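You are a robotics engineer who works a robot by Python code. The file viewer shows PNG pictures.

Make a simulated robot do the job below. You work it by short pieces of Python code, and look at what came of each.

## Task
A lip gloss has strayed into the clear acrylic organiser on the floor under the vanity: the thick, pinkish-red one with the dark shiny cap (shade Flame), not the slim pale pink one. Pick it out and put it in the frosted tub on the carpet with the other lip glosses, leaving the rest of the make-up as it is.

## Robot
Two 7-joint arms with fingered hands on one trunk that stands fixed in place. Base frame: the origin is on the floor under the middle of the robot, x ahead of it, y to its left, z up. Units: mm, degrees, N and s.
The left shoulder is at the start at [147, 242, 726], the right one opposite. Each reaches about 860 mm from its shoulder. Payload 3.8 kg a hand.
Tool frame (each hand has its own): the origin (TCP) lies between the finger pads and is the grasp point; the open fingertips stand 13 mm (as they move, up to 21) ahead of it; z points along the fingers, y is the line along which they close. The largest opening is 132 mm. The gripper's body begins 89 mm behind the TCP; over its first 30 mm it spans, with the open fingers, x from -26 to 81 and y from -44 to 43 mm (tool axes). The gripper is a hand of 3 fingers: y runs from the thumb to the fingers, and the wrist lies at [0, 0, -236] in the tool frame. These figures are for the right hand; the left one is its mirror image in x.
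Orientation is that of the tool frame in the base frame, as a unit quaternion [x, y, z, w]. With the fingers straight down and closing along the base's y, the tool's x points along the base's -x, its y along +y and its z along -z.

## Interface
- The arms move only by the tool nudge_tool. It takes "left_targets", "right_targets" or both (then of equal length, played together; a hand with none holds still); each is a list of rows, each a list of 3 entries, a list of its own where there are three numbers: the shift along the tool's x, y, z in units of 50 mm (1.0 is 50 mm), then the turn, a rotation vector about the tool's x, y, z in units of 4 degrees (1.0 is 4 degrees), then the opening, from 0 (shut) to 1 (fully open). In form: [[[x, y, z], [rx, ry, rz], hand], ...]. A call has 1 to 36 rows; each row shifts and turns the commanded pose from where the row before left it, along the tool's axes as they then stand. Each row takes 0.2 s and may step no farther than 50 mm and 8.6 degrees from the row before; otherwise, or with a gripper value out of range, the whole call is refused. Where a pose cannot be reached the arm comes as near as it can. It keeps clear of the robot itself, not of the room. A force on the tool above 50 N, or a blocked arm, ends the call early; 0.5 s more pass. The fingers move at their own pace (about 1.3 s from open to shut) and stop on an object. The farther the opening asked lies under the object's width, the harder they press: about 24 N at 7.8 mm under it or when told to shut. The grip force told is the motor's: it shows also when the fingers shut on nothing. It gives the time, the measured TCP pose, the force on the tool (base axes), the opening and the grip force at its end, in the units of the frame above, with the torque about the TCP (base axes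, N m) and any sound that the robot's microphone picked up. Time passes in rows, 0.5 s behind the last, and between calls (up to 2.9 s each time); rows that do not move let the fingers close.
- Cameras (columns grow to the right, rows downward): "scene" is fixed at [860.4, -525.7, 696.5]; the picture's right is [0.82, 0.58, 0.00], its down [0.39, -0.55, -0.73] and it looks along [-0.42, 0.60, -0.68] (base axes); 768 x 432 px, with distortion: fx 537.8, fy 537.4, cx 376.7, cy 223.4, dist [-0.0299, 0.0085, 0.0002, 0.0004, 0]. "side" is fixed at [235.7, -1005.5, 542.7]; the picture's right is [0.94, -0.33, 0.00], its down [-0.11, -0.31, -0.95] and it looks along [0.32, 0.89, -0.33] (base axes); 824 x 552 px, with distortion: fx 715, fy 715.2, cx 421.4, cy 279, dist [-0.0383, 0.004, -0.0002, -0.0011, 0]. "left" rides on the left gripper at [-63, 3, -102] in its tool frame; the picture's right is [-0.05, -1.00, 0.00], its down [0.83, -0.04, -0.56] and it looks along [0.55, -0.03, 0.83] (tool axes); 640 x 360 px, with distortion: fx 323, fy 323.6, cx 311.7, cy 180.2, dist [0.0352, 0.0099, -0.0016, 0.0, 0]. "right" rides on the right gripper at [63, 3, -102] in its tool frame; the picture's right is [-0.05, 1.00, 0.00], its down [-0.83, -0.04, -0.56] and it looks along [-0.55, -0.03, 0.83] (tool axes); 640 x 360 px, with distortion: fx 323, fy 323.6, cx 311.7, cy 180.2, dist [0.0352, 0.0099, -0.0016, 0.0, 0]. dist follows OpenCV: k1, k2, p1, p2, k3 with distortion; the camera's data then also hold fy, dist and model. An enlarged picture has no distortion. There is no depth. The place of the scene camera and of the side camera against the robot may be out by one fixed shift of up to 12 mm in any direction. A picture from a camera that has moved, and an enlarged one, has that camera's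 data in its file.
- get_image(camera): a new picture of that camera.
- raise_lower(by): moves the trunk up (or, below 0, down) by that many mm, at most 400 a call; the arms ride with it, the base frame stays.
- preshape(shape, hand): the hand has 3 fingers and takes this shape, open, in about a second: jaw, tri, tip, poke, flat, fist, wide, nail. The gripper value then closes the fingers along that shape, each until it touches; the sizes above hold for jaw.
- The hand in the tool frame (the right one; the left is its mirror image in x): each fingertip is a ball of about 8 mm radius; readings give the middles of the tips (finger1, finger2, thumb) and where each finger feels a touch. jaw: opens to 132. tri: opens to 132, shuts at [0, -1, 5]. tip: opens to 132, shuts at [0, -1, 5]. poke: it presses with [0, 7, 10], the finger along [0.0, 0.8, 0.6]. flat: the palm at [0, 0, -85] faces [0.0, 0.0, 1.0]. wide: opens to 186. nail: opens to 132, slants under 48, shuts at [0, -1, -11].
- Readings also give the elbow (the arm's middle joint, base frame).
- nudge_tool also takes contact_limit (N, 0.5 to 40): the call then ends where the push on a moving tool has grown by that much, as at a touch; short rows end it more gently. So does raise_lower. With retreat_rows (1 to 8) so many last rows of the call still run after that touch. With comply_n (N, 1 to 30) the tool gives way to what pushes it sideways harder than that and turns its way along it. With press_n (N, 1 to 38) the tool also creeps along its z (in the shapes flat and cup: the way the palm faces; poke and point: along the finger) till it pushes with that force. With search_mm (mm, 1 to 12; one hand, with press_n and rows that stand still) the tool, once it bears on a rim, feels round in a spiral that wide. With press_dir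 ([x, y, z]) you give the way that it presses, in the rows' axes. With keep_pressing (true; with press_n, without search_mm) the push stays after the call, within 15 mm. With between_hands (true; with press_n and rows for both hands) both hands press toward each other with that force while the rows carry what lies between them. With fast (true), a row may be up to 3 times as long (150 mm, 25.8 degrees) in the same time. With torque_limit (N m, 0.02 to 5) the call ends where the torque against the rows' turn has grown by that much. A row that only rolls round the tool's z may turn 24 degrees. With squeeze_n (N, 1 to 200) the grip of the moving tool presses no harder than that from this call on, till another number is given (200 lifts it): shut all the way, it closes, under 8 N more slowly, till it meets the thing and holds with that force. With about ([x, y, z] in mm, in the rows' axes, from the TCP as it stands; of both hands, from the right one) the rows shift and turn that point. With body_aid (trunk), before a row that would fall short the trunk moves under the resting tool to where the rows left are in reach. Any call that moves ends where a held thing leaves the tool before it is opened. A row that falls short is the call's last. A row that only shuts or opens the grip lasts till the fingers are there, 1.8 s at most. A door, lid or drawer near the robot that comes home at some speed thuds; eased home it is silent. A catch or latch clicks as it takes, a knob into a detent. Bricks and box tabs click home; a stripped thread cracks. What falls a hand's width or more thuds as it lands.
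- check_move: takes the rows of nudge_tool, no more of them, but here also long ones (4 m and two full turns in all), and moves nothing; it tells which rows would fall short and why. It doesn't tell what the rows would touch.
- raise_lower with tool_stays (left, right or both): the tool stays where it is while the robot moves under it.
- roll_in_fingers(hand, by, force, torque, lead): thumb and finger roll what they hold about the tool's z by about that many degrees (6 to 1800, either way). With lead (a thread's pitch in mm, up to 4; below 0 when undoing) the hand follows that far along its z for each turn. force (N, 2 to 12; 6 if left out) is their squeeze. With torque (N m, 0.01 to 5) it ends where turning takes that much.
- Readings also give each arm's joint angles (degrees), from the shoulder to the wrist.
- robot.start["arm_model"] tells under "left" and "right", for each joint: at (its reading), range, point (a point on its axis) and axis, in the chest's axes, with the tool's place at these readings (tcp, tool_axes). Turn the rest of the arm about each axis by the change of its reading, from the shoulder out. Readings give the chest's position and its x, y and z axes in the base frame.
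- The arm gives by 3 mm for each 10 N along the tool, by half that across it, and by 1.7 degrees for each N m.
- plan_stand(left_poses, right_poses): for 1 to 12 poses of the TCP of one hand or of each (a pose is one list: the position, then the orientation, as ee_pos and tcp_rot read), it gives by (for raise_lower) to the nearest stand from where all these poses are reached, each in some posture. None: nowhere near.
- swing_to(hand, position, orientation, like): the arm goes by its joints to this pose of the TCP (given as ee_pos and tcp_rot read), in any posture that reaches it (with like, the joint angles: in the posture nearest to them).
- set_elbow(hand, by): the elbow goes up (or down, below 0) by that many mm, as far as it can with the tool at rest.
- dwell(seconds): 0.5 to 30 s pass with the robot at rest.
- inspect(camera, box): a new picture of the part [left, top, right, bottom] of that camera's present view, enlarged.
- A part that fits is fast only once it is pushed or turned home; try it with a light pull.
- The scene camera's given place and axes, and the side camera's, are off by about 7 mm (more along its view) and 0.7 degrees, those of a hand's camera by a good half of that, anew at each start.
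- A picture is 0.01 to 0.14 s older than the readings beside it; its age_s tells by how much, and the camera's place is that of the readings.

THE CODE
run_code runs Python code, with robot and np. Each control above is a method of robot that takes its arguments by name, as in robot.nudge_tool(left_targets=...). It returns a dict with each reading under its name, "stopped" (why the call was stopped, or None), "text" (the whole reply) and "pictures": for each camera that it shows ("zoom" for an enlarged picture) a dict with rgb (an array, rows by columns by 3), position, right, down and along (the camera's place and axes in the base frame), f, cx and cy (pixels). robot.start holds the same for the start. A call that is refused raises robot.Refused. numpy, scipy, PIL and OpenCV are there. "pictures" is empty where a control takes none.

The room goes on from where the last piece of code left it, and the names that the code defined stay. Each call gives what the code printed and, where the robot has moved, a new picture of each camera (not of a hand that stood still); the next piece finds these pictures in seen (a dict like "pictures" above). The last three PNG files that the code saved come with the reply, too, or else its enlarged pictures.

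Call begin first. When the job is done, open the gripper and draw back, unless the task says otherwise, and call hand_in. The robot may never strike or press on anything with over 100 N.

Request:
begin()

```text
The code runs in /workdir/runs/start0.
clock: 0.0
left_ee_pos: [381.5, 216.5, 267.3]
left_tcp_rot: [0.0, 1.0, 0.0, -0.001]
left_contact_force: [-0.3, -0.5, 0.3]
left_moment: [-0.01, 0.01, 0.0]
left_gripper_width: 132.0
left_grasp_force: 0.0
left_shape: jaw
left_fingertips: [[-12.1, 73.6, 4.9], [11.9, 74.3, 4.9], [0.4, -75.1, 4.2]]
left_joint angles: [35.4, 23.8, -7.5, 128.1, 17.4, -111.6, 118.5]
left_elbow: [127.0, 347.0, 421.1]
right_ee_pos: [609.9, -80.8, 339.1]
right_tcp_rot: [0.0, 1.0, 0.001, -0.001]
right_contact_force: [0.0, 0.4, 0.5]
right_moment: [-0.01, -0.01, 0.0]
right_gripper_width: 131.8
right_grasp_force: 0.0
right_shape: jaw
right_fingertips: [[11.2, 74.1, 5.1], [-11.8, 74.1, 4.0], [-0.2, -75.6, 4.2]]
right_joint angles: [102.1, 43.9, -60.7, 85.7, 64.8, -88.4, -28.4]
right_elbow: [444.4, -328.3, 596.3]
trunk travel left (down, up): [-50.0, 432.0]
chest position: [122.4, -0.4, 747.4]
chest axes: [[0.6821, 0.0003, -0.7312], [-0.0004, 1.0, 0.0], [0.7312, 0.0003, 0.6821]]
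at 0 s; pictures: scene, right, left, side
```

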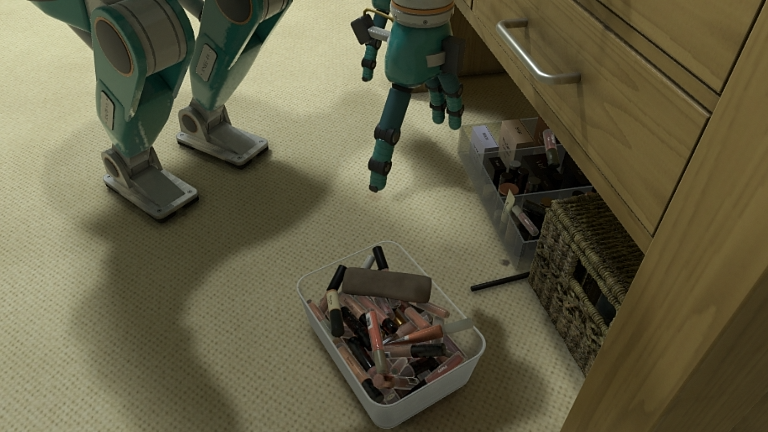

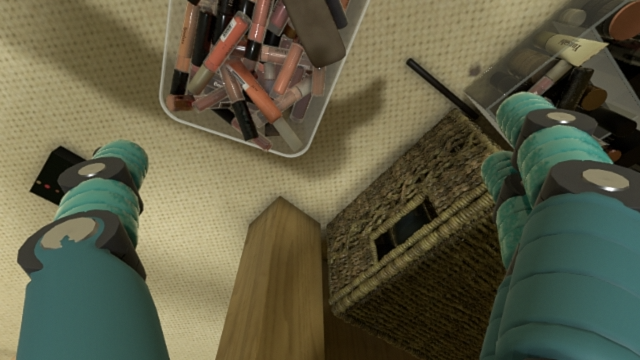

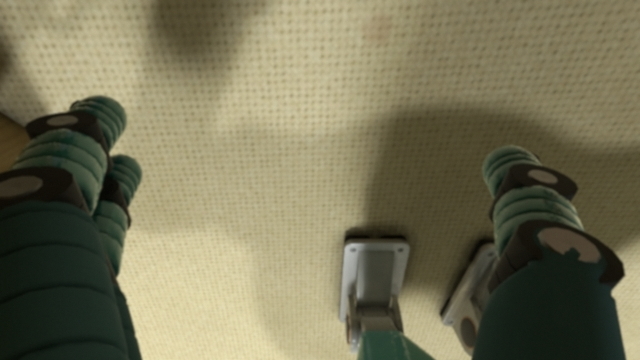

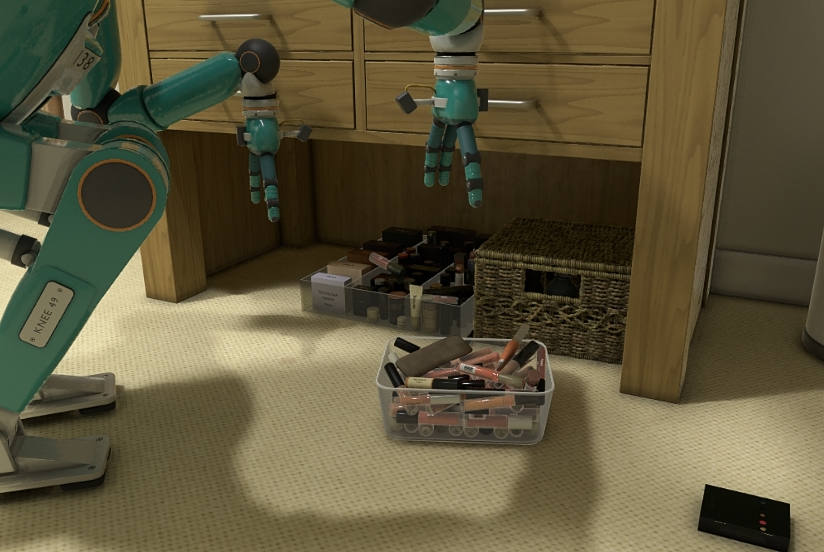

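```python
from PIL import Image
import cv2
def save(p,name):
    Image.fromarray(np.asarray(p['rgb']).astype(np.uint8)).save(name)
a=robot.inspect(camera='side',box=[290,210,490,345]); za=a['pictures']['zoom']; save(za,'a.png')
b=robot.inspect(camera='scene',box=[440,100,640,280]); zb=b['pictures']['zoom']; save(zb,'b.png')
c=robot.inspect(camera='right',box=[440,0,640,140]); zc=c['pictures']['zoom']; save(zc,'c.png')
print({k:v for k,v in za.items() if k!='rgb'}, za['rgb'].shape)
print(robot.start.keys())
print(robot.start['arm_model'])
print({k:v for k,v in robot.start['pictures']['right'].items() if k!='rgb'})
```

```text
{'position': array([  235.7, -1005.5,   542.7]), 'right': array([ 0.9427, -0.3336,  0.    ]), 'down': array([-0.1084, -0.3065, -0.9457]), 'along': array([ 0.3155,  0.8915, -0.3251]), 'f': 2906.4, 'cx': 539.7, 'cy': 280.6, 'age_s': 0.087} (549, 824, 3)
dict_keys(['stopped', 'text', 'clock', 'left_ee_pos', 'left_tcp_rot', 'left_contact_force', 'left_moment', 'left_gripper_width', 'left_grasp_force', 'left_shape', 'left_fingertips', 'left_joint angles', 'left_elbow', 'right_ee_pos', 'right_tcp_rot', 'right_contact_force', 'right_moment', 'right_gripper_width', 'right_grasp_force', 'right_shape', 'right_fingertips', 'right_joint angles', 'right_elbow', 'trunk travel left (down, up)', 'chest position', 'chest axes', 'pictures', 'arm_model'])
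{'left': {'at': [35.41, 23.76, -7.53, 128.11, 17.41, -111.64, 118.51], 'range': [[-66.0, 170.0], [-23.0, 147.0], [-147.0, 147.0], [2.0, 144.0], [-164.0, 164.0], [-115.0, 115.0], [-172.0, 172.0]], 'point': [[20.0, 173.9, 0.0], [31.8, 241.8, 3.6], [87.5, 275.5, -67.9], [241.5, 345.6, -220.1], [297.2, 306.1, -147.4], [355.4, 216.3, 24.3], [395.6, 216.3, -13.2]], 'axis': [[0.0, -0.9553, -0.2955], [0.8151, -0.1712, 0.5535], [-0.5756, -0.3486, 0.7398], [-0.0411, -0.8911, -0.4519], [-0.2875, 0.4437, -0.8488], [-0.3255, -0.8787, -0.3491], [-0.7313, -0.0001, 0.6821]], 'slides': [False, False, False, False, False, False, False], 'tcp': [528.2, 216.4, -136.9], 'tool_axes': [[-0.6821, 0.0, -0.7313], [-0.0001, 1.0, 0.0001], [0.7313, 0.0001, -0.6821]]}, 'right': {'at': [102.13, 43.93, -60.74, 85.75, 64.84, -88.36, -28.38], 'range': [[-66.0, 170.0], [-23.0, 147.0], [-147.0, 147.0], [2.0, 144.0], [-164.0, 164.0], [-115.0, 115.0], [-172.0, 172.0]], 'point': [[20.0, -173.9, 0.0], [39.9, -235.6, 23.6], [124.4, -271.8, 53.8], [329.7, -329.4, 133.3], [387.7, -258.7, 173.0], [457.6, -80.7, 239.3], [497.8, -80.7, 201.8]], 'axis': [[0.0, -0.9553, 0.2955], [0.2101, -0.2889, -0.934], [0.8731, -0.3744, 0.3123], [-0.3984, -0.1787, 0.8997], [0.345, 0.8796, 0.3274], [0.5998, -0.4749, 0.6439], [0.7315, -0.0005, -0.6818]], 'slides': [False, False, False, False, False, False, False], 'tcp': [630.5, -80.8, 78.1], 'tool_axes': [[-0.6818, -0.0005, -0.7315], [0.0, 1.0, -0.0007], [0.7315, -0.0005, -0.6818]]}}
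{'position': array([546.1, -77.7, 441.5]), 'right': array([ 0.0511,  0.9987, -0.0011]), 'down': array([ 0.8303, -0.0419,  0.5557]), 'along': array([ 0.5549, -0.0293, -0.8314]), 'f': 323.0, 'cx': 311.7, 'cy': 180.2, 'fy': 323.6, 'dist': array([ 0.0352,  0.0099, -0.0016,  0.    ,  0.    ]), 'model': 'radial', 'age_s': 0.101}
at 0 s; pictures: a.png, b.png, c.png
```

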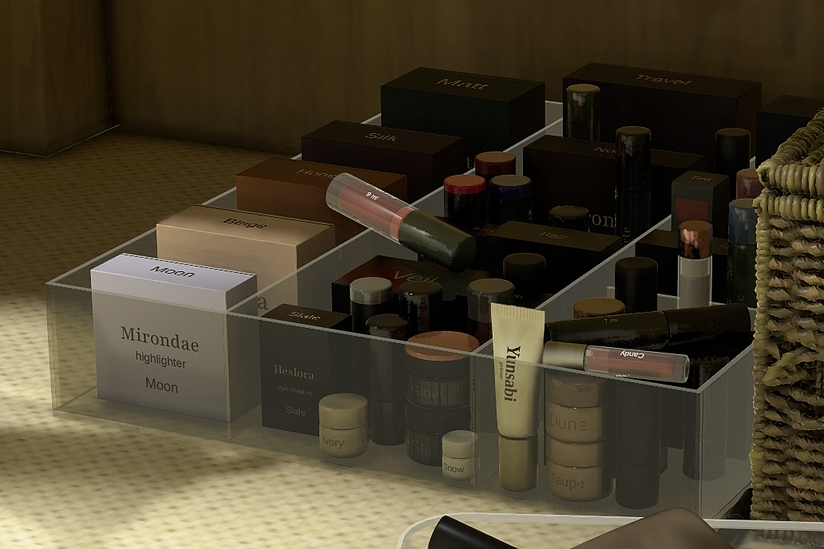

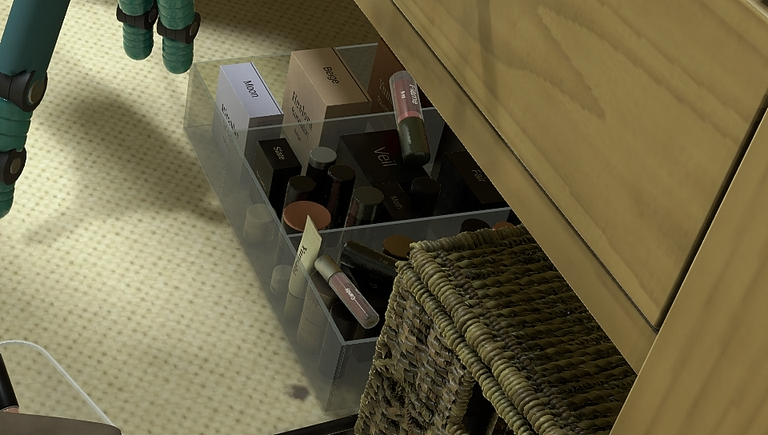

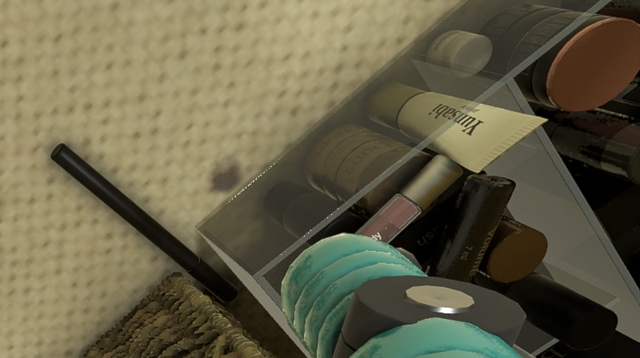

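```python
from scipy.spatial.transform import Rotation as R
np.set_printoptions(precision=1,suppress=True,linewidth=150)
def ray(p,u,v):
    if 'dist' in p and p['dist'] is not None:
        K=np.array([[p['f'],0,p['cx']],[0,p.get('fy',p['f']),p['cy']],[0,0,1.]])
        x,y=cv2.undistortPoints(np.array([[[u,v]]],float),K,np.array(p['dist'],float))[0,0]
    else:
        x=(u-p['cx'])/p['f']; y=(v-p['cy'])/p['f']
    d=x*np.array(p['right'])+y*np.array(p['down'])+np.array(p['along'])
    return np.array(p['position'],float),d/np.linalg.norm(d)
def tri(*obs):
    A=np.zeros((3,3));b=np.zeros(3);rs=[]
    for p,u,v in obs:
        o,d=ray(p,u,v);M=np.eye(3)-np.outer(d,d);A+=M;b+=M@o;rs.append((o,M))
    X=np.linalg.solve(A,b)
    return X,[round(float(np.linalg.norm(M@(X-o))),1) for o,M in rs]
def onz(p,u,v,z=0):
    o,d=ray(p,u,v);return o+d*(z-o[2])/d[2]
def proj(p,X):
    X=np.array(X,float)-np.array(p['position'])
    c=np.array([X@p['right'],X@p['down'],X@p['along']])
    if 'dist' in p and p['dist'] is not None:
        K=np.array([[p['f'],0,p['cx']],[0,p.get('fy',p['f']),p['cy']],[0,0,1.]])
        return cv2.projectPoints(c[None],np.zeros(3),np.zeros(3),K,np.array(p['dist'],float))[0][0,0]
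    return np.array([c[0]/c[2]*p['f']+p['cx'],c[1]/c[2]*p['f']+p['cy']])
def bright(p,name,g=0.6,scale=1):
    im=(255*(np.asarray(p['rgb'])/255.)**g).astype(np.uint8)
    if scale!=1: im=cv2.resize(im,None,fx=scale,fy=scale,interpolation=cv2.INTER_CUBIC)
    Image.fromarray(im).save(name)
S0=robot.start['pictures']
print('gloss end',tri((za,335,187),(zb,401,76)))
print('cap end',tri((za,468,254),(zb,418,160)))
print('mid',tri((za,406,222),(zb,410,120)))
print('org FL top',tri((za,47,284),(zb,190,62)))
print('org FR top',tri((za,699,391),(zb,344,342)))
print('org FL bot',tri((za,53,410),(zb,186,130)))
print('moon top corners',tri((za,91,268),(zb,218,65)),tri((za,226,291),(zb,246,119)))
print('tube top',tri((za,492,304),(zb,309,215)))
print('handle', tri((S0['side'],537,104),(S0['scene'],578,78)))
for uv in [(147,297),(177,303),(206,288),(620,393),(677,403),(705,305)]:
    print(uv,onz(S0['side'],*uv))
a2=robot.inspect(camera='side',box=[345,235,425,290])['pictures']['zoom']; bright(a2,'a.png')
b2=robot.inspect(camera='scene',box=[500,105,610,185])['pictures']['zoom']; bright(b2,'b.png')
bright(S0['side'],'c.png',0.7,2)
```

```text
gloss end (array([617.5, 409.9,  99.5]), [8.4, 8.4])
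cap end (array([666.3, 335.5,  79.9]), [8.1, 8.1])
mid (array([643.9, 369.5,  89.4]), [8.2, 8.2])
org FL top (array([454. , 350.3,  84. ]), [8.4, 8.4])
org FR top (array([702.1, 113.4,  79.9]), [6.8, 6.8])
org FL bot (array([455.2, 355.5,  13.1]), [6.0, 6.0])
moon top corners (array([477.4, 356.3,  87.2]), [7.8, 7.8]) (array([532.5, 300.5,  86.2]), [7.1, 7.1])
tube top (array([633.4, 197.2, 101.7]), [7.0, 7.0])
handle (array([752.3, -45.5, 451.3]), [7.2, 7.2])
(147, 297) [157.  568.5   0. ]
(177, 303) [218.3 508.1   0. ]
(206, 288) [283.1 585.9   0. ]
(620, 393) [ 874.9 -152.2    0. ]
(677, 403) [ 939.9 -210.8    0. ]
(705, 305) [1273.9  121.3    0. ]
at 0 s; pictures: a.png, b.png, c.png
```

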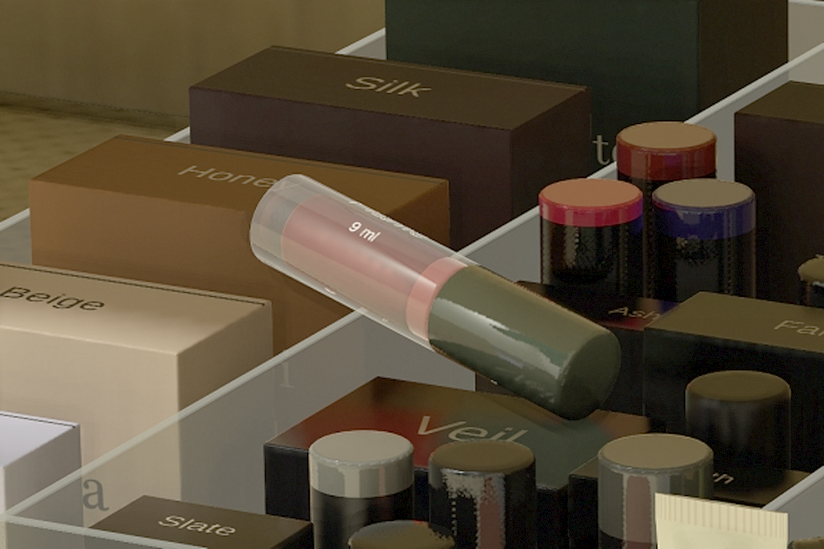

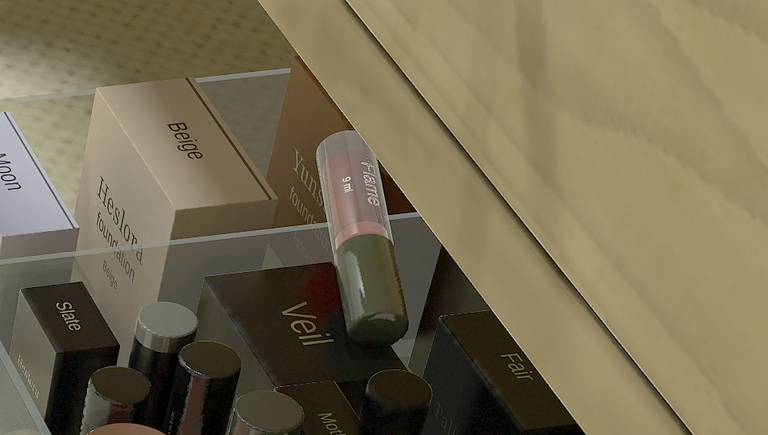

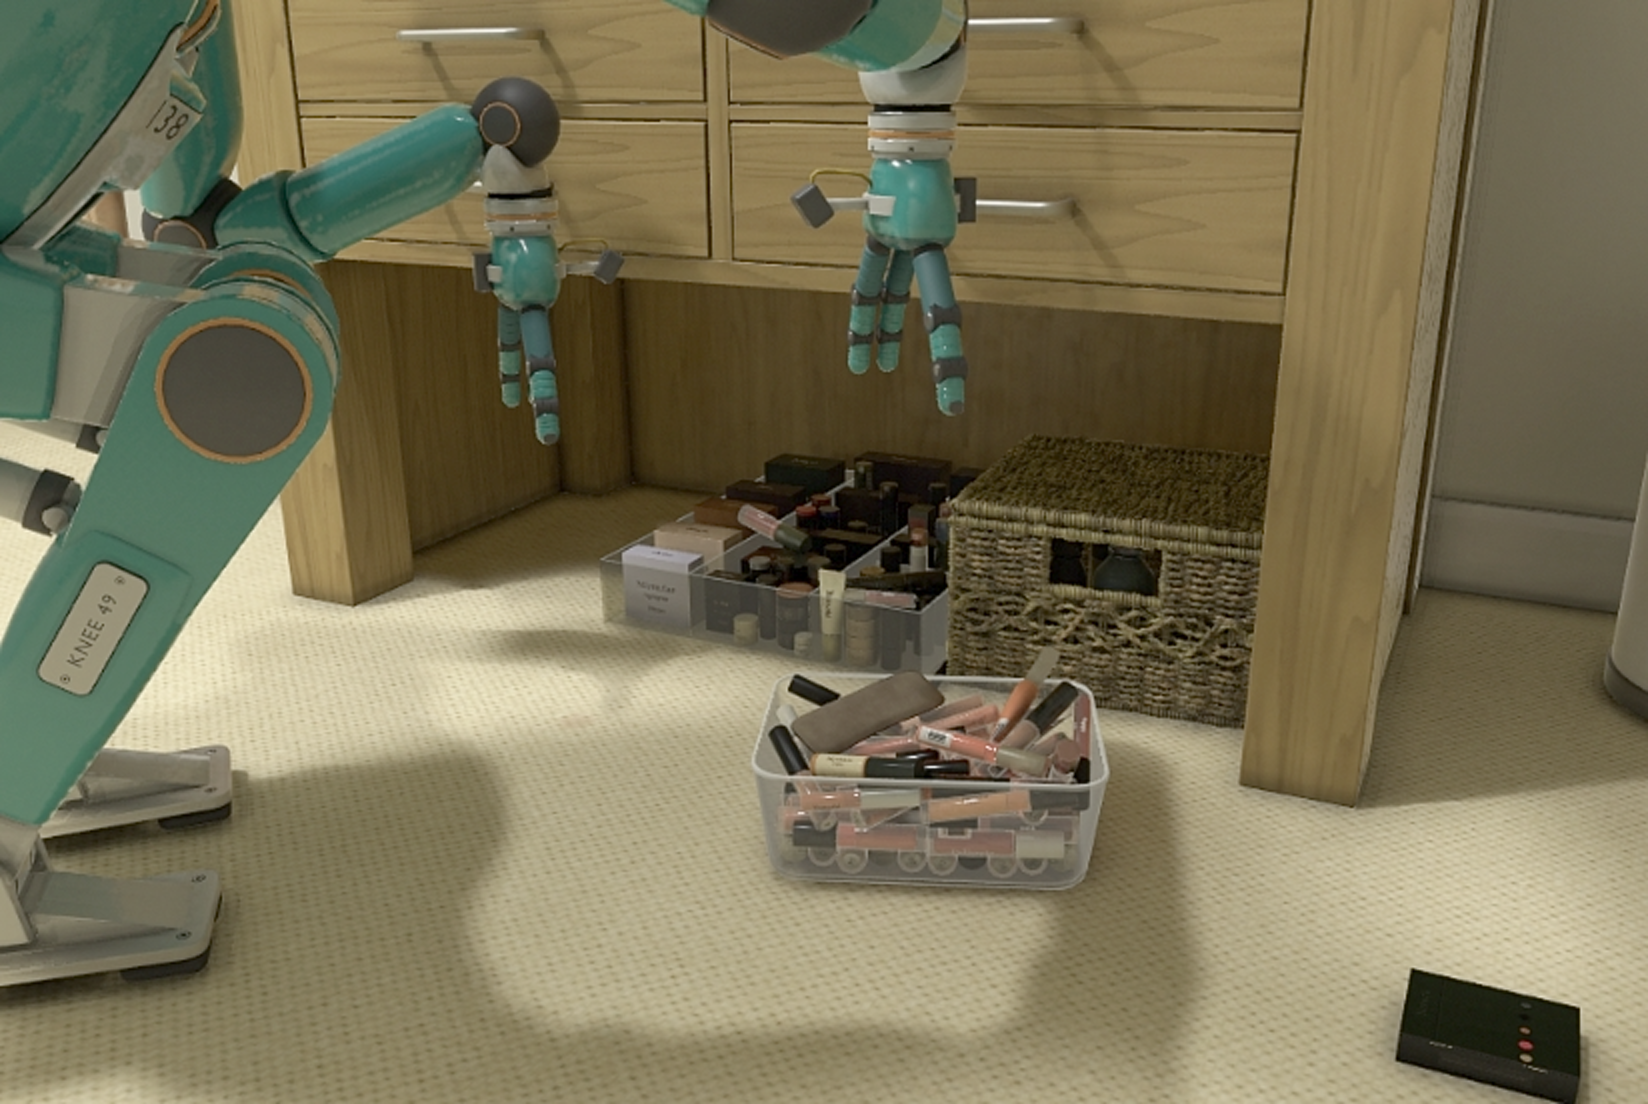

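```python
st=robot.start
def pose(r,h):
    return np.array(r[h+'_ee_pos'],float),R.from_quat(r[h+'_tcp_rot'])
def tips(r,h):
    p,q=pose(r,h);return p+q.apply(np.array(r[h+'_fingertips']))
def mark(p,pts,name,g=0.7,scale=1):
    im=(255*(np.asarray(p['rgb'])/255.)**g).astype(np.uint8).copy()
    if scale!=1: im=cv2.resize(im,None,fx=scale,fy=scale,interpolation=cv2.INTER_CUBIC)
    for X in pts:
        u,v=(proj(p,X)+0.5)*scale-0.5
        if abs(u)<1e4 and abs(v)<1e4: cv2.drawMarker(im,(int(round(u)),int(round(v))),(255,0,0),cv2.MARKER_CROSS,12,1)
    Image.fromarray(im).save(name)
T=np.vstack([tips(st,'left'),tips(st,'right')]);print(T)
z1=robot.inspect(camera='side',box=[230,80,530,280])['pictures']['zoom']; mark(z1,T,'a.png')
z2=robot.inspect(camera='scene',box=[310,50,570,200])['pictures']['zoom']; mark(z2,T,'b.png')
for X in T: print(proj(z1,X),proj(z2,X))
n=np.array([1,1,0])/2**.5
def onplane(p,u,v,n,c):
    o,d=ray(p,u,v);return o+d*(c-o@n)/(d@n)
for uv in [(640,161),(360,141),(170,130)]:
    print(onplane(S0['side'],*uv,n,512))
for uv in [(643,250),(460,12)]:
    print(onplane(S0['scene'],*uv,n,512))
print(tri((S0['side'],641,161),(S0['scene'],643,251)))
print(tri((S0['side'],642,147),(S0['scene'],652,236)))
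print(tri((S0['side'],649,66),(S0['scene'],711,114)))
```

```text
[[ 393.6  290.1  262.4]
 [ 369.6  290.8  262.4]
 [ 381.1  141.4  263.1]
 [ 598.7   -6.7  334.2]
 [ 621.7   -6.7  335.2]
 [ 610.1 -156.4  334.7]]
[ 98.1 321.5] [342.   3.]
[ 61.1 323.9] [310.6  -7. ]
[111.5 373. ] [189.6  88.9]
[542.  276.3] [399.5 214.1]
[581.1 271.7] [446.8 228.9]
[670.1 330.4] [224.2 401.4]
[ 872.2 -148.1  370.9]
[544.7 179.4 370.5]
[242.7 481.3 366.8]
[ 861.6 -137.5  373.2]
[475.3 248.7 364.9]
(array([ 865.5, -150.9,  376.3]), [6.6, 6.6])
(array([ 866.1, -151. ,  395.4]), [5.4, 5.4])
(array([ 866.1, -150.6,  507. ]), [5.6, 5.6])
at 0 s; pictures: a.png, b.png
```

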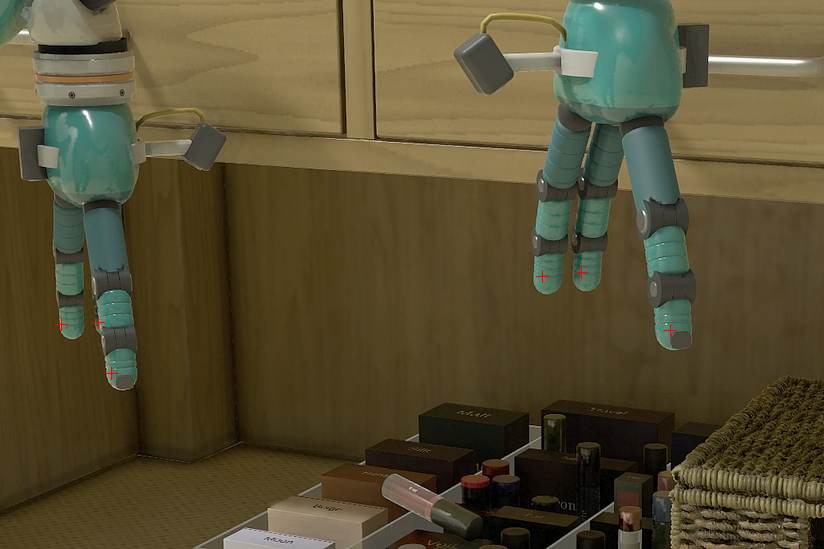

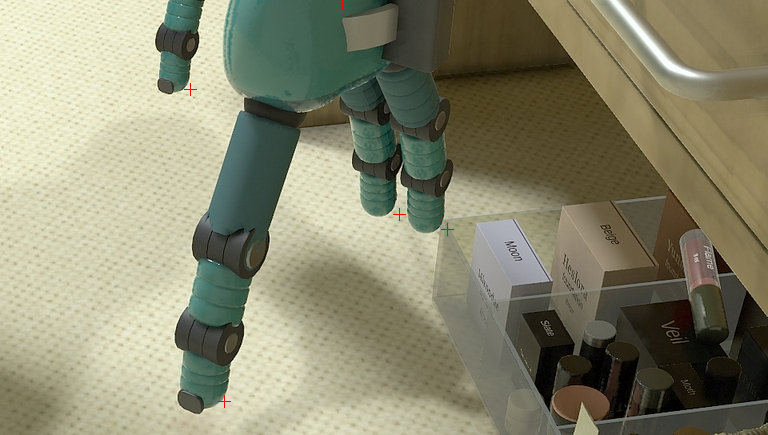

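```python
tv=np.array([1,-1,0])/2**.5; up=np.array([0,0,1.])
def ntz(X): X=np.array(X,float); return np.array([X@n,X@tv,X[2]])
def xyz(a,b,c): return a*n+b*tv+c*up
AM=st['arm_model']
def fk(h,q,cp,cax):
    m=AM[h];Rm=np.eye(3);tt=np.zeros(3);pts=[]
    for i in range(7):
        P=np.array(m['point'][i]);ax=np.array(m['axis'][i]);ax/=np.linalg.norm(ax)
        pts.append(Rm@P+tt)
        Ri=R.from_rotvec(ax*np.radians(q[i]-m['at'][i])).as_matrix()
        tt=tt+Rm@(P-Ri@P);Rm=Rm@Ri
    C=np.array(cax).T
    pts.append(Rm@np.array(m['tcp'])+tt)
    return np.array(pts)@C.T+np.array(cp), C@Rm@np.array(m['tool_axes']).T
print(fk('left',st['left_joint angles'],st['chest position'],st['chest axes']))
def rows_to(p0,q0,p1,q1,g,step=20,ang=4,nmin=1):
    p0=np.array(p0,float);p1=np.array(p1,float)
    rv=(q0.inv()*q1).as_rotvec()
    N=max(nmin,int(np.ceil(np.linalg.norm(p1-p0)/step)),int(np.ceil(np.degrees(np.linalg.norm(rv))/ang)))
    rows=[]
    for i in range(N):
        qi=q0*R.from_rotvec(rv*i/N)
        rows.append([(qi.inv().apply((p1-p0)/N)/50).tolist(),(np.degrees(rv)/N/4).tolist(),float(g)])
    return rows
def ori(theta,yaw=45,lean=0):
    # y closing axis heading yaw; fingers tilted inward by theta; lean about tool y
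    a=np.radians(yaw);d=np.array([np.cos(a),np.sin(a),0]);th=np.radians(theta)
    z=np.sin(th)*d-np.cos(th)*up;y=np.cos(th)*d+np.sin(th)*up;x=np.cross(y,z)
    return R.from_matrix(np.array([x,y,z]).T)*R.from_rotvec([0,np.radians(lean),0])
last=st
def show(r,h='left'):
    global last;last=r
    p,q=pose(r,h)
    P,_=fk(h,r[h+'_joint angles'],r['chest position'],r['chest axes'])
    print('stopped',r['stopped'],'| pos',p,'ntz',ntz(p),'F',r[h+'_contact_force'],'w',r[h+'_gripper_width'],'grip',r[h+'_grasp_force'])
    print('  joints',r[h+'_joint angles'],'elbow ntz',ntz(r[h+'_elbow']),'wrist ntz',ntz(P[5]),'shoulder',ntz(P[1]))
G=np.array([640,368,88.])
for th in (30,40,50):
    q=ori(th,40)
    print(th,robot.plan_stand(left_poses=[list(G)+list(q.as_quat())])['text'])
r=robot.raise_lower(by=-50); print(r['text']); show(r)
```

```text
(array([[136. , 173.5, 732.8],
       [146.6, 241.4, 726.6],
       [132.3, 275.2, 637.1],
       [126.1, 345.4, 420.8],
       [217.2, 306. , 429.6],
       [382.6, 216.3, 504.1],
       [382.6, 216.3, 449.1],
       [382.7, 216.5, 267.8]]), array([[-1., -0.,  0.],
       [-0.,  1.,  0.],
       [-0.,  0., -1.]]))
30 by: None
40 by: None
50 by: None
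clock: 1.8
left_ee_pos: [381.8, 215.6, 217.0]
left_tcp_rot: [0.0, 1.0, 0.0, -0.001]
left_contact_force: [0.0, -0.3, -0.2]
left_moment: [-0.02, 0.01, 0.03]
left_gripper_width: 132.0
left_grasp_force: 0.1
left_shape: jaw
left_fingertips: [[-12.1, 73.6, 4.9], [11.9, 74.3, 4.9], [0.4, -75.1, 4.2]]
left_joint angles: [33.3, 0.8, 5.3, 127.4, -3.2, -111.8, 92.2]
left_elbow: [96.1, 226.9, 371.0]
right_ee_pos: [610.0, -79.8, 288.8]
right_tcp_rot: [0.0, 1.0, 0.001, -0.001]
right_contact_force: [-0.5, -0.7, 0.0]
right_moment: [0.01, -0.03, 0.01]
right_gripper_width: 131.8
right_grasp_force: 0.0
right_shape: jaw
right_fingertips: [[11.2, 74.1, 5.1], [-11.8, 74.1, 4.0], [-0.2, -75.6, 4.2]]
right_joint angles: [93.6, 38.7, -47.8, 86.3, 54.2, -95.7, -32.6]
right_elbow: [430.1, -318.6, 511.3]
trunk travel left (down, up): [0.0, 482.0]
chest position: [131.4, -0.2, 710.5]
chest axes: [[0.6748, 0.0, -0.738], [0.0, 1.0, 0.0], [0.738, 0.0, 0.6748]]
stopped None | pos [381.8 215.6 217. ] ntz [422.4 117.5 217. ] F [0.0, -0.3, -0.2] w 132.0 grip 0.1
  joints [33.3, 0.8, 5.3, 127.4, -3.2, -111.8, 92.2] elbow ntz [228.4 -92.5 371. ] wrist ntz [423.6 117.7 454.4] shoulder [280.4 -61.5 689.6]
at 2 s; pictures: scene, right, left, side
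```

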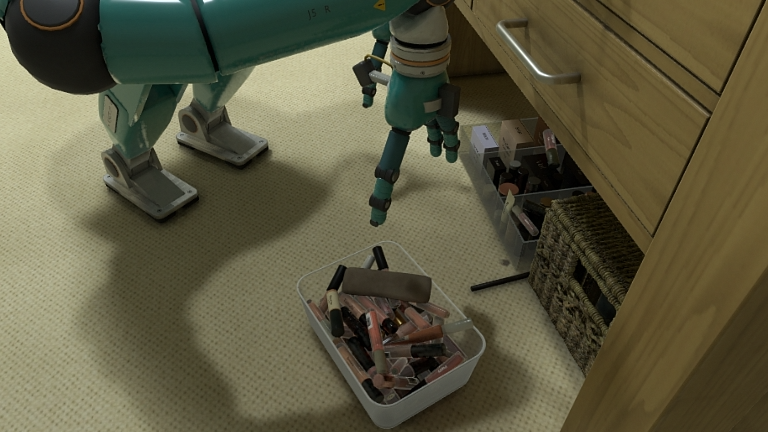

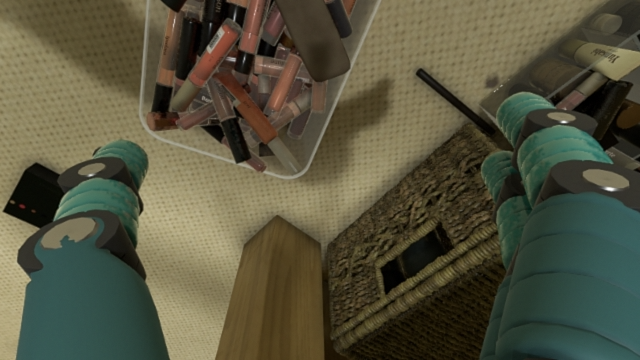

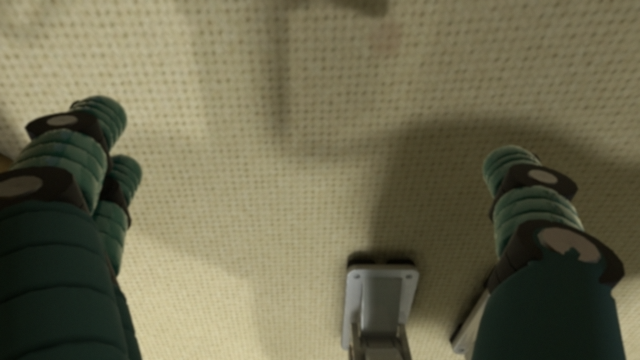

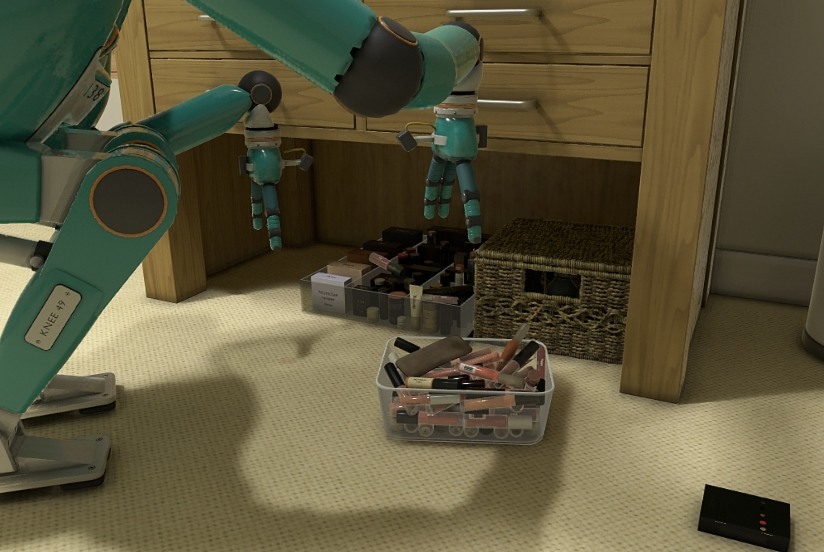

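```python
from scipy.optimize import least_squares
def ik(h,p,q,r=None,q0=None,elb=None,w=0.02):
    r=r or last
    q0=np.array(q0 if q0 is not None else r[h+'_joint angles'],float)
    rg=np.array(AM[h]['range'])
    def f(x):
        P,Rm=fk(h,x,r['chest position'],r['chest axes'])
        e=[P[7]-p,np.degrees((q.inv()*R.from_matrix(Rm)).as_rotvec())*4]
        e.append([w*(P[3][2]-(elb if elb is not None else 300))])
        return np.concatenate(e)
    s=least_squares(f,np.clip(q0,rg[:,0]+.1,rg[:,1]-.1),bounds=(rg[:,0],rg[:,1]))
    P,Rm=fk(h,s.x,r['chest position'],r['chest axes'])
    return s.x,np.linalg.norm(s.fun[:6]),P
p0,q0=pose(last,'left')
for th in (20,30,40,50,60):
    q=ori(th,40)
    x,e,P=ik('left',G,q)
    print(th,x,round(e,1),'elbow',ntz(P[3]),'wrist',ntz(P[5]),'dist',np.linalg.norm(P[5]-P[1]).round())
    print('   ',robot.check_move(left_targets=rows_to(p0,q0,G,q,0.4,step=40,ang=8))['text'])
```

```text
20 [ 66.2  13.5  26.   60.5 -11.1 -62.1  32.9] 0.0 elbow [395.2  23.5 394.3] wrist [632.1 185.3 310. ] dist 566.0
    every row is in reach
left fingertips at the last pose, as now bent (base frame): [[703.0, 405.0, 109.0], [688.0, 424.0, 109.0], [588.0, 324.0, 59.0]]
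30 [ 61.5  10.5  22.8  64.8 -19.4 -53.7  40.2] 0.0 elbow [367.6   9.9 382.6] wrist [595.  182.  292.6] dist 555.0
    every row is in reach
left fingertips at the last pose, as now bent (base frame): [[699.0, 402.0, 122.0], [684.0, 421.0, 122.0], [593.0, 328.0, 48.0]]
40 [ 58.    8.6  19.5  65.2 -31.7 -44.8  51.8] 0.0 elbow [347.7  -0.6 376.1] wrist [561.4 179.1 269. ] dist 554.0
    every row is in reach
left fingertips at the last pose, as now bent (base frame): [[694.0, 398.0, 133.0], [679.0, 416.0, 133.0], [599.0, 333.0, 37.0]]
50 [ 56.2   7.6  16.3  61.7 -50.8 -37.5  70.6] 0.0 elbow [336.5  -5.8 373.3] wrist [532.4 176.6 239.8] dist 563.0
    every row is in reach
left fingertips at the last pose, as now bent (base frame): [[688.0, 393.0, 142.0], [672.0, 411.0, 142.0], [606.0, 340.0, 29.0]]
60 [ 56.6   7.3  13.8  53.9 -77.4 -35.2  97.7] 0.0 elbow [335.4  -2.3 373.6] wrist [508.8 174.5 206.1] dist 580.0
    every row is in reach
left fingertips at the last pose, as now bent (base frame): [[680.0, 386.0, 151.0], [665.0, 404.0, 151.0], [615.0, 347.0, 22.0]]
at 2 s; pictures: scene, side
```

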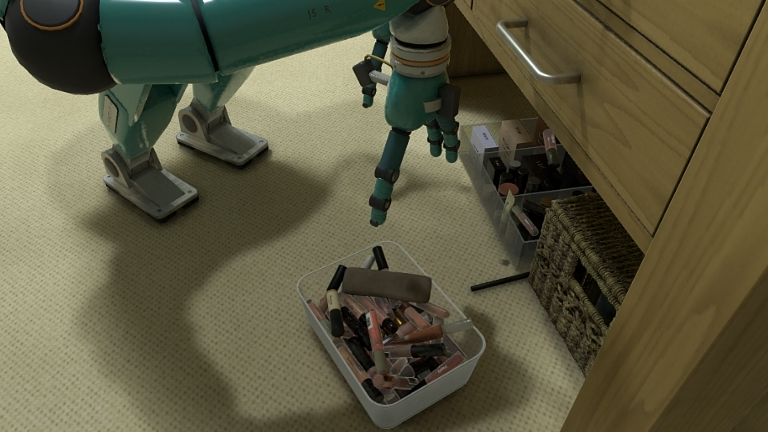

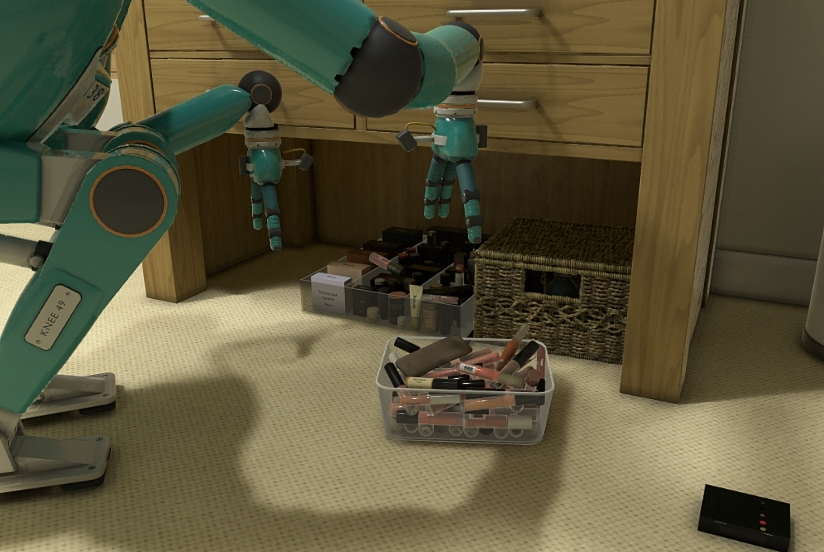

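```python
def dvan(X):
    a,b,c=ntz(X)
    d=np.hypot(max(502-a,0),max(365-c,0))
    dh=np.hypot(max(462-a,0),max(abs(c-452)-8,0))
    return min(d,dh)
def clear(P,q):
    out={}
    for nm,A,B,ra,rb in [('upper',P[1],P[3],58,55),('fore',P[3],P[5],46,36),('wrist',P[5],P[5],45,45),('hand',P[5],P[7]+q.apply([0,0,-89]),42,48)]:
        out[nm]=round(min(dvan(A+(B-A)*s)-(ra+(rb-ra)*s) for s in np.linspace(0,1,25)))
    return out
def preview(h,p1,q1,N=6):
    p0,q0=pose(last,h);rv=(q0.inv()*q1).as_rotvec();x=None
    for s in np.linspace(0,1,N+1):
        q=q0*R.from_rotvec(rv*s);x,e,P=ik(h,p0+(p1-p0)*s,q,q0=x)
        print(round(s,2),round(e,1),x,ntz(P[3]),clear(P,q))
def go(h,p1,q1,g,step=15,ang=3,**kw):
    p0,q0=pose(last,h)
    rows=rows_to(p0,q0,p1,q1,g,step,ang)
    r=robot.nudge_tool(**{h+'_targets':rows},**kw);show(r,h)
    if 'sound' in r['text'] or r['stopped']: print(r['text'])
    P,_=fk(h,r[h+'_joint angles'],r['chest position'],r['chest axes']);print('  clear',clear(P,pose(r,h)[1]))
    return r
V1=xyz(560,170,200);Q1=ori(48,42)
preview('left',V1,Q1)
r=go('left',V1,Q1,0.45)
```

```text
0.0 0.0 [  32.9    4.4    2.9  127.3   -0.  -111.7   96.5] [ 243.9 -107.3  371.3] {'upper': 151, 'fore': 3, 'wrist': -6, 'hand': -3}
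0.17 0.0 [  34.4    5.6   -1.2  125.1   -8.3 -108.4   90.8] [ 252.6 -103.1  369.8] {'upper': 145, 'fore': 13, 'wrist': 4, 'hand': 5}
0.33 0.0 [  35.2    6.5   -4.7  122.5  -16.1 -103.7   85.2] [ 257.8 -101.   369.1] {'upper': 141, 'fore': 23, 'wrist': 14, 'hand': 15}
0.5 0.0 [ 35.4   7.2  -7.5 119.5 -23.5 -97.7  80. ] [ 260.3 -101.3  368.9] {'upper': 139, 'fore': 34, 'wrist': 25, 'hand': 27}
0.67 0.0 [ 35.2   7.7  -9.4 116.1 -30.3 -90.4  75.3] [ 261.  -103.5  369.2] {'upper': 139, 'fore': 48, 'wrist': 39, 'hand': 29}
0.83 0.0 [ 34.7   7.9 -10.2 112.4 -36.9 -81.8  71.3] [ 260.2 -106.8  369.7] {'upper': 140, 'fore': 63, 'wrist': 54, 'hand': 33}
1.0 0.0 [ 34.    7.9  -9.8 108.1 -43.6 -72.   67.9] [ 258.2 -109.9  370.3] {'upper': 141, 'fore': 80, 'wrist': 71, 'hand': 38}
stopped None | pos [516.1 276.  200.9] ntz [560.1 169.8 200.9] F [0.1, -0.8, 0.3] w 59.0 grip 0.1
  joints [38.5, 23.9, -23.0, 108.5, -34.9, -83.3, 82.1] elbow ntz [ 340.4 -136.3  378.9] wrist ntz [385.4 160.9 359.3] shoulder [281.4 -60.  689.6]
  clear {'upper': 76, 'fore': 78, 'wrist': 69, 'hand': 37}
at 7 s; pictures: scene, left, side
```

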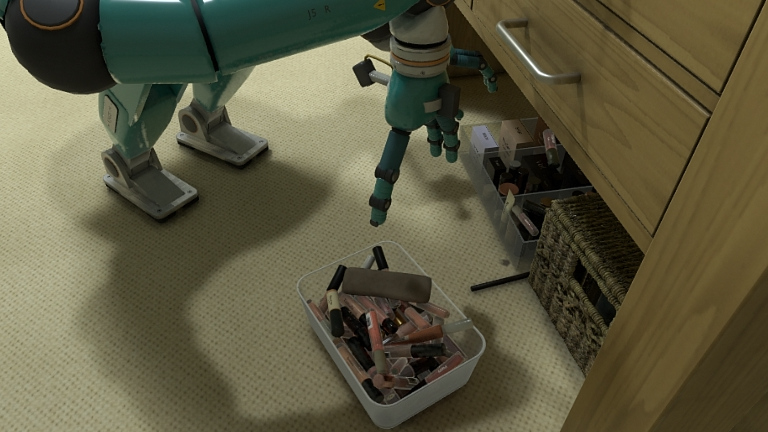

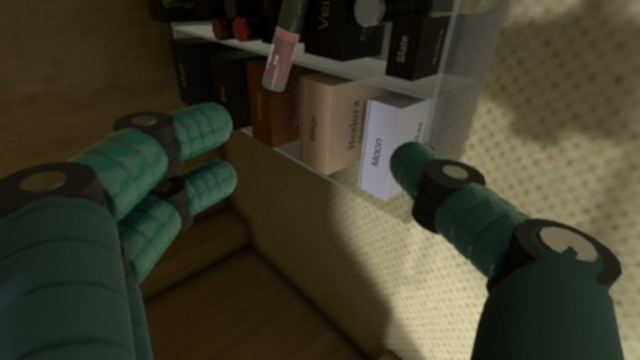

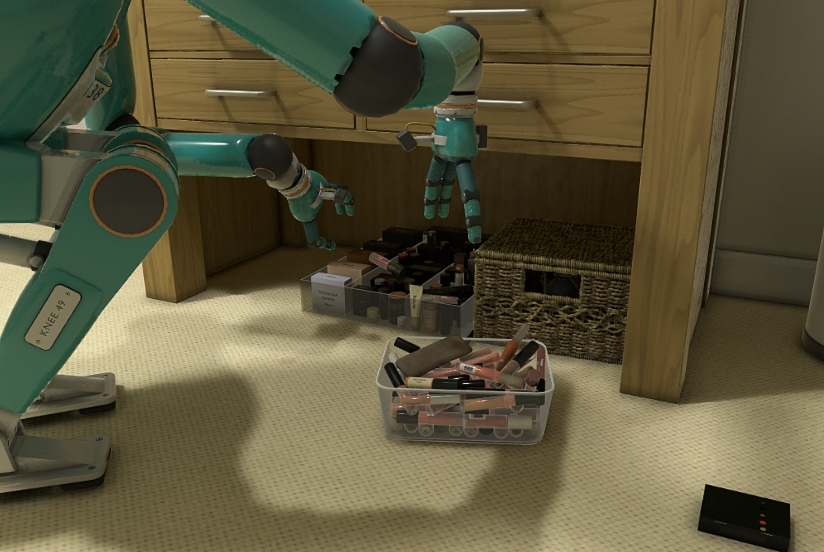

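```python
views={}
def zoom(cam,box,name=None,g=0.65):
    z=robot.inspect(camera=cam,box=box)['pictures']['zoom']
    if name: bright(z,name,g)
    return z
L1=zoom('left',[170,0,470,210],'a.png')
H1=zoom('side',[240,120,420,300]); mark(H1,tips(last,'left'),'b.png')
r1=last
print(last['left_fingertips'])
V2=xyz(610,235,195)
preview('left',V2,Q1,2)
r=go('left',V2,Q1,0.45)
L2=zoom('left',[170,0,470,210],'c.png')
```

```text
[[-11.9, 37.0, 4.7], [11.5, 37.4, 5.2], [0.4, -38.6, 3.8]]
0.0 0.0 [ 34.    7.9  -9.7 108.2 -43.5 -72.   68. ] [ 258.1 -110.   370.7] {'upper': 141, 'fore': 79, 'wrist': 70, 'hand': 37}
0.5 0.0 [ 40.7   6.6  -6.9 101.8 -42.9 -71.1  66.4] [274.9 -73.6 366.2] {'upper': 129, 'fore': 57, 'wrist': 48, 'hand': 24}
1.0 0.0 [ 47.6   5.8  -4.3  94.4 -42.7 -69.7  65.7] [293.8 -37.7 366.4] {'upper': 115, 'fore': 32, 'wrist': 23, 'hand': 10}
stopped None | pos [598.2 266.9 194.6] ntz [611.7 234.3 194.6] F [-0.1, 0.5, -0.2] w 59.0 grip 0.1
  joints [50.8, 22.2, -20.6, 94.9, -30.9, -80.1, 80.3] elbow ntz [370.3 -67.7 374.4] wrist ntz [436.3 224.3 353.4] shoulder [283.8 -56.3 688.9]
  clear {'upper': 48, 'fore': 31, 'wrist': 22, 'hand': 9}
at 8 s; pictures: scene, left, side, a.png, b.png, c.png
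```

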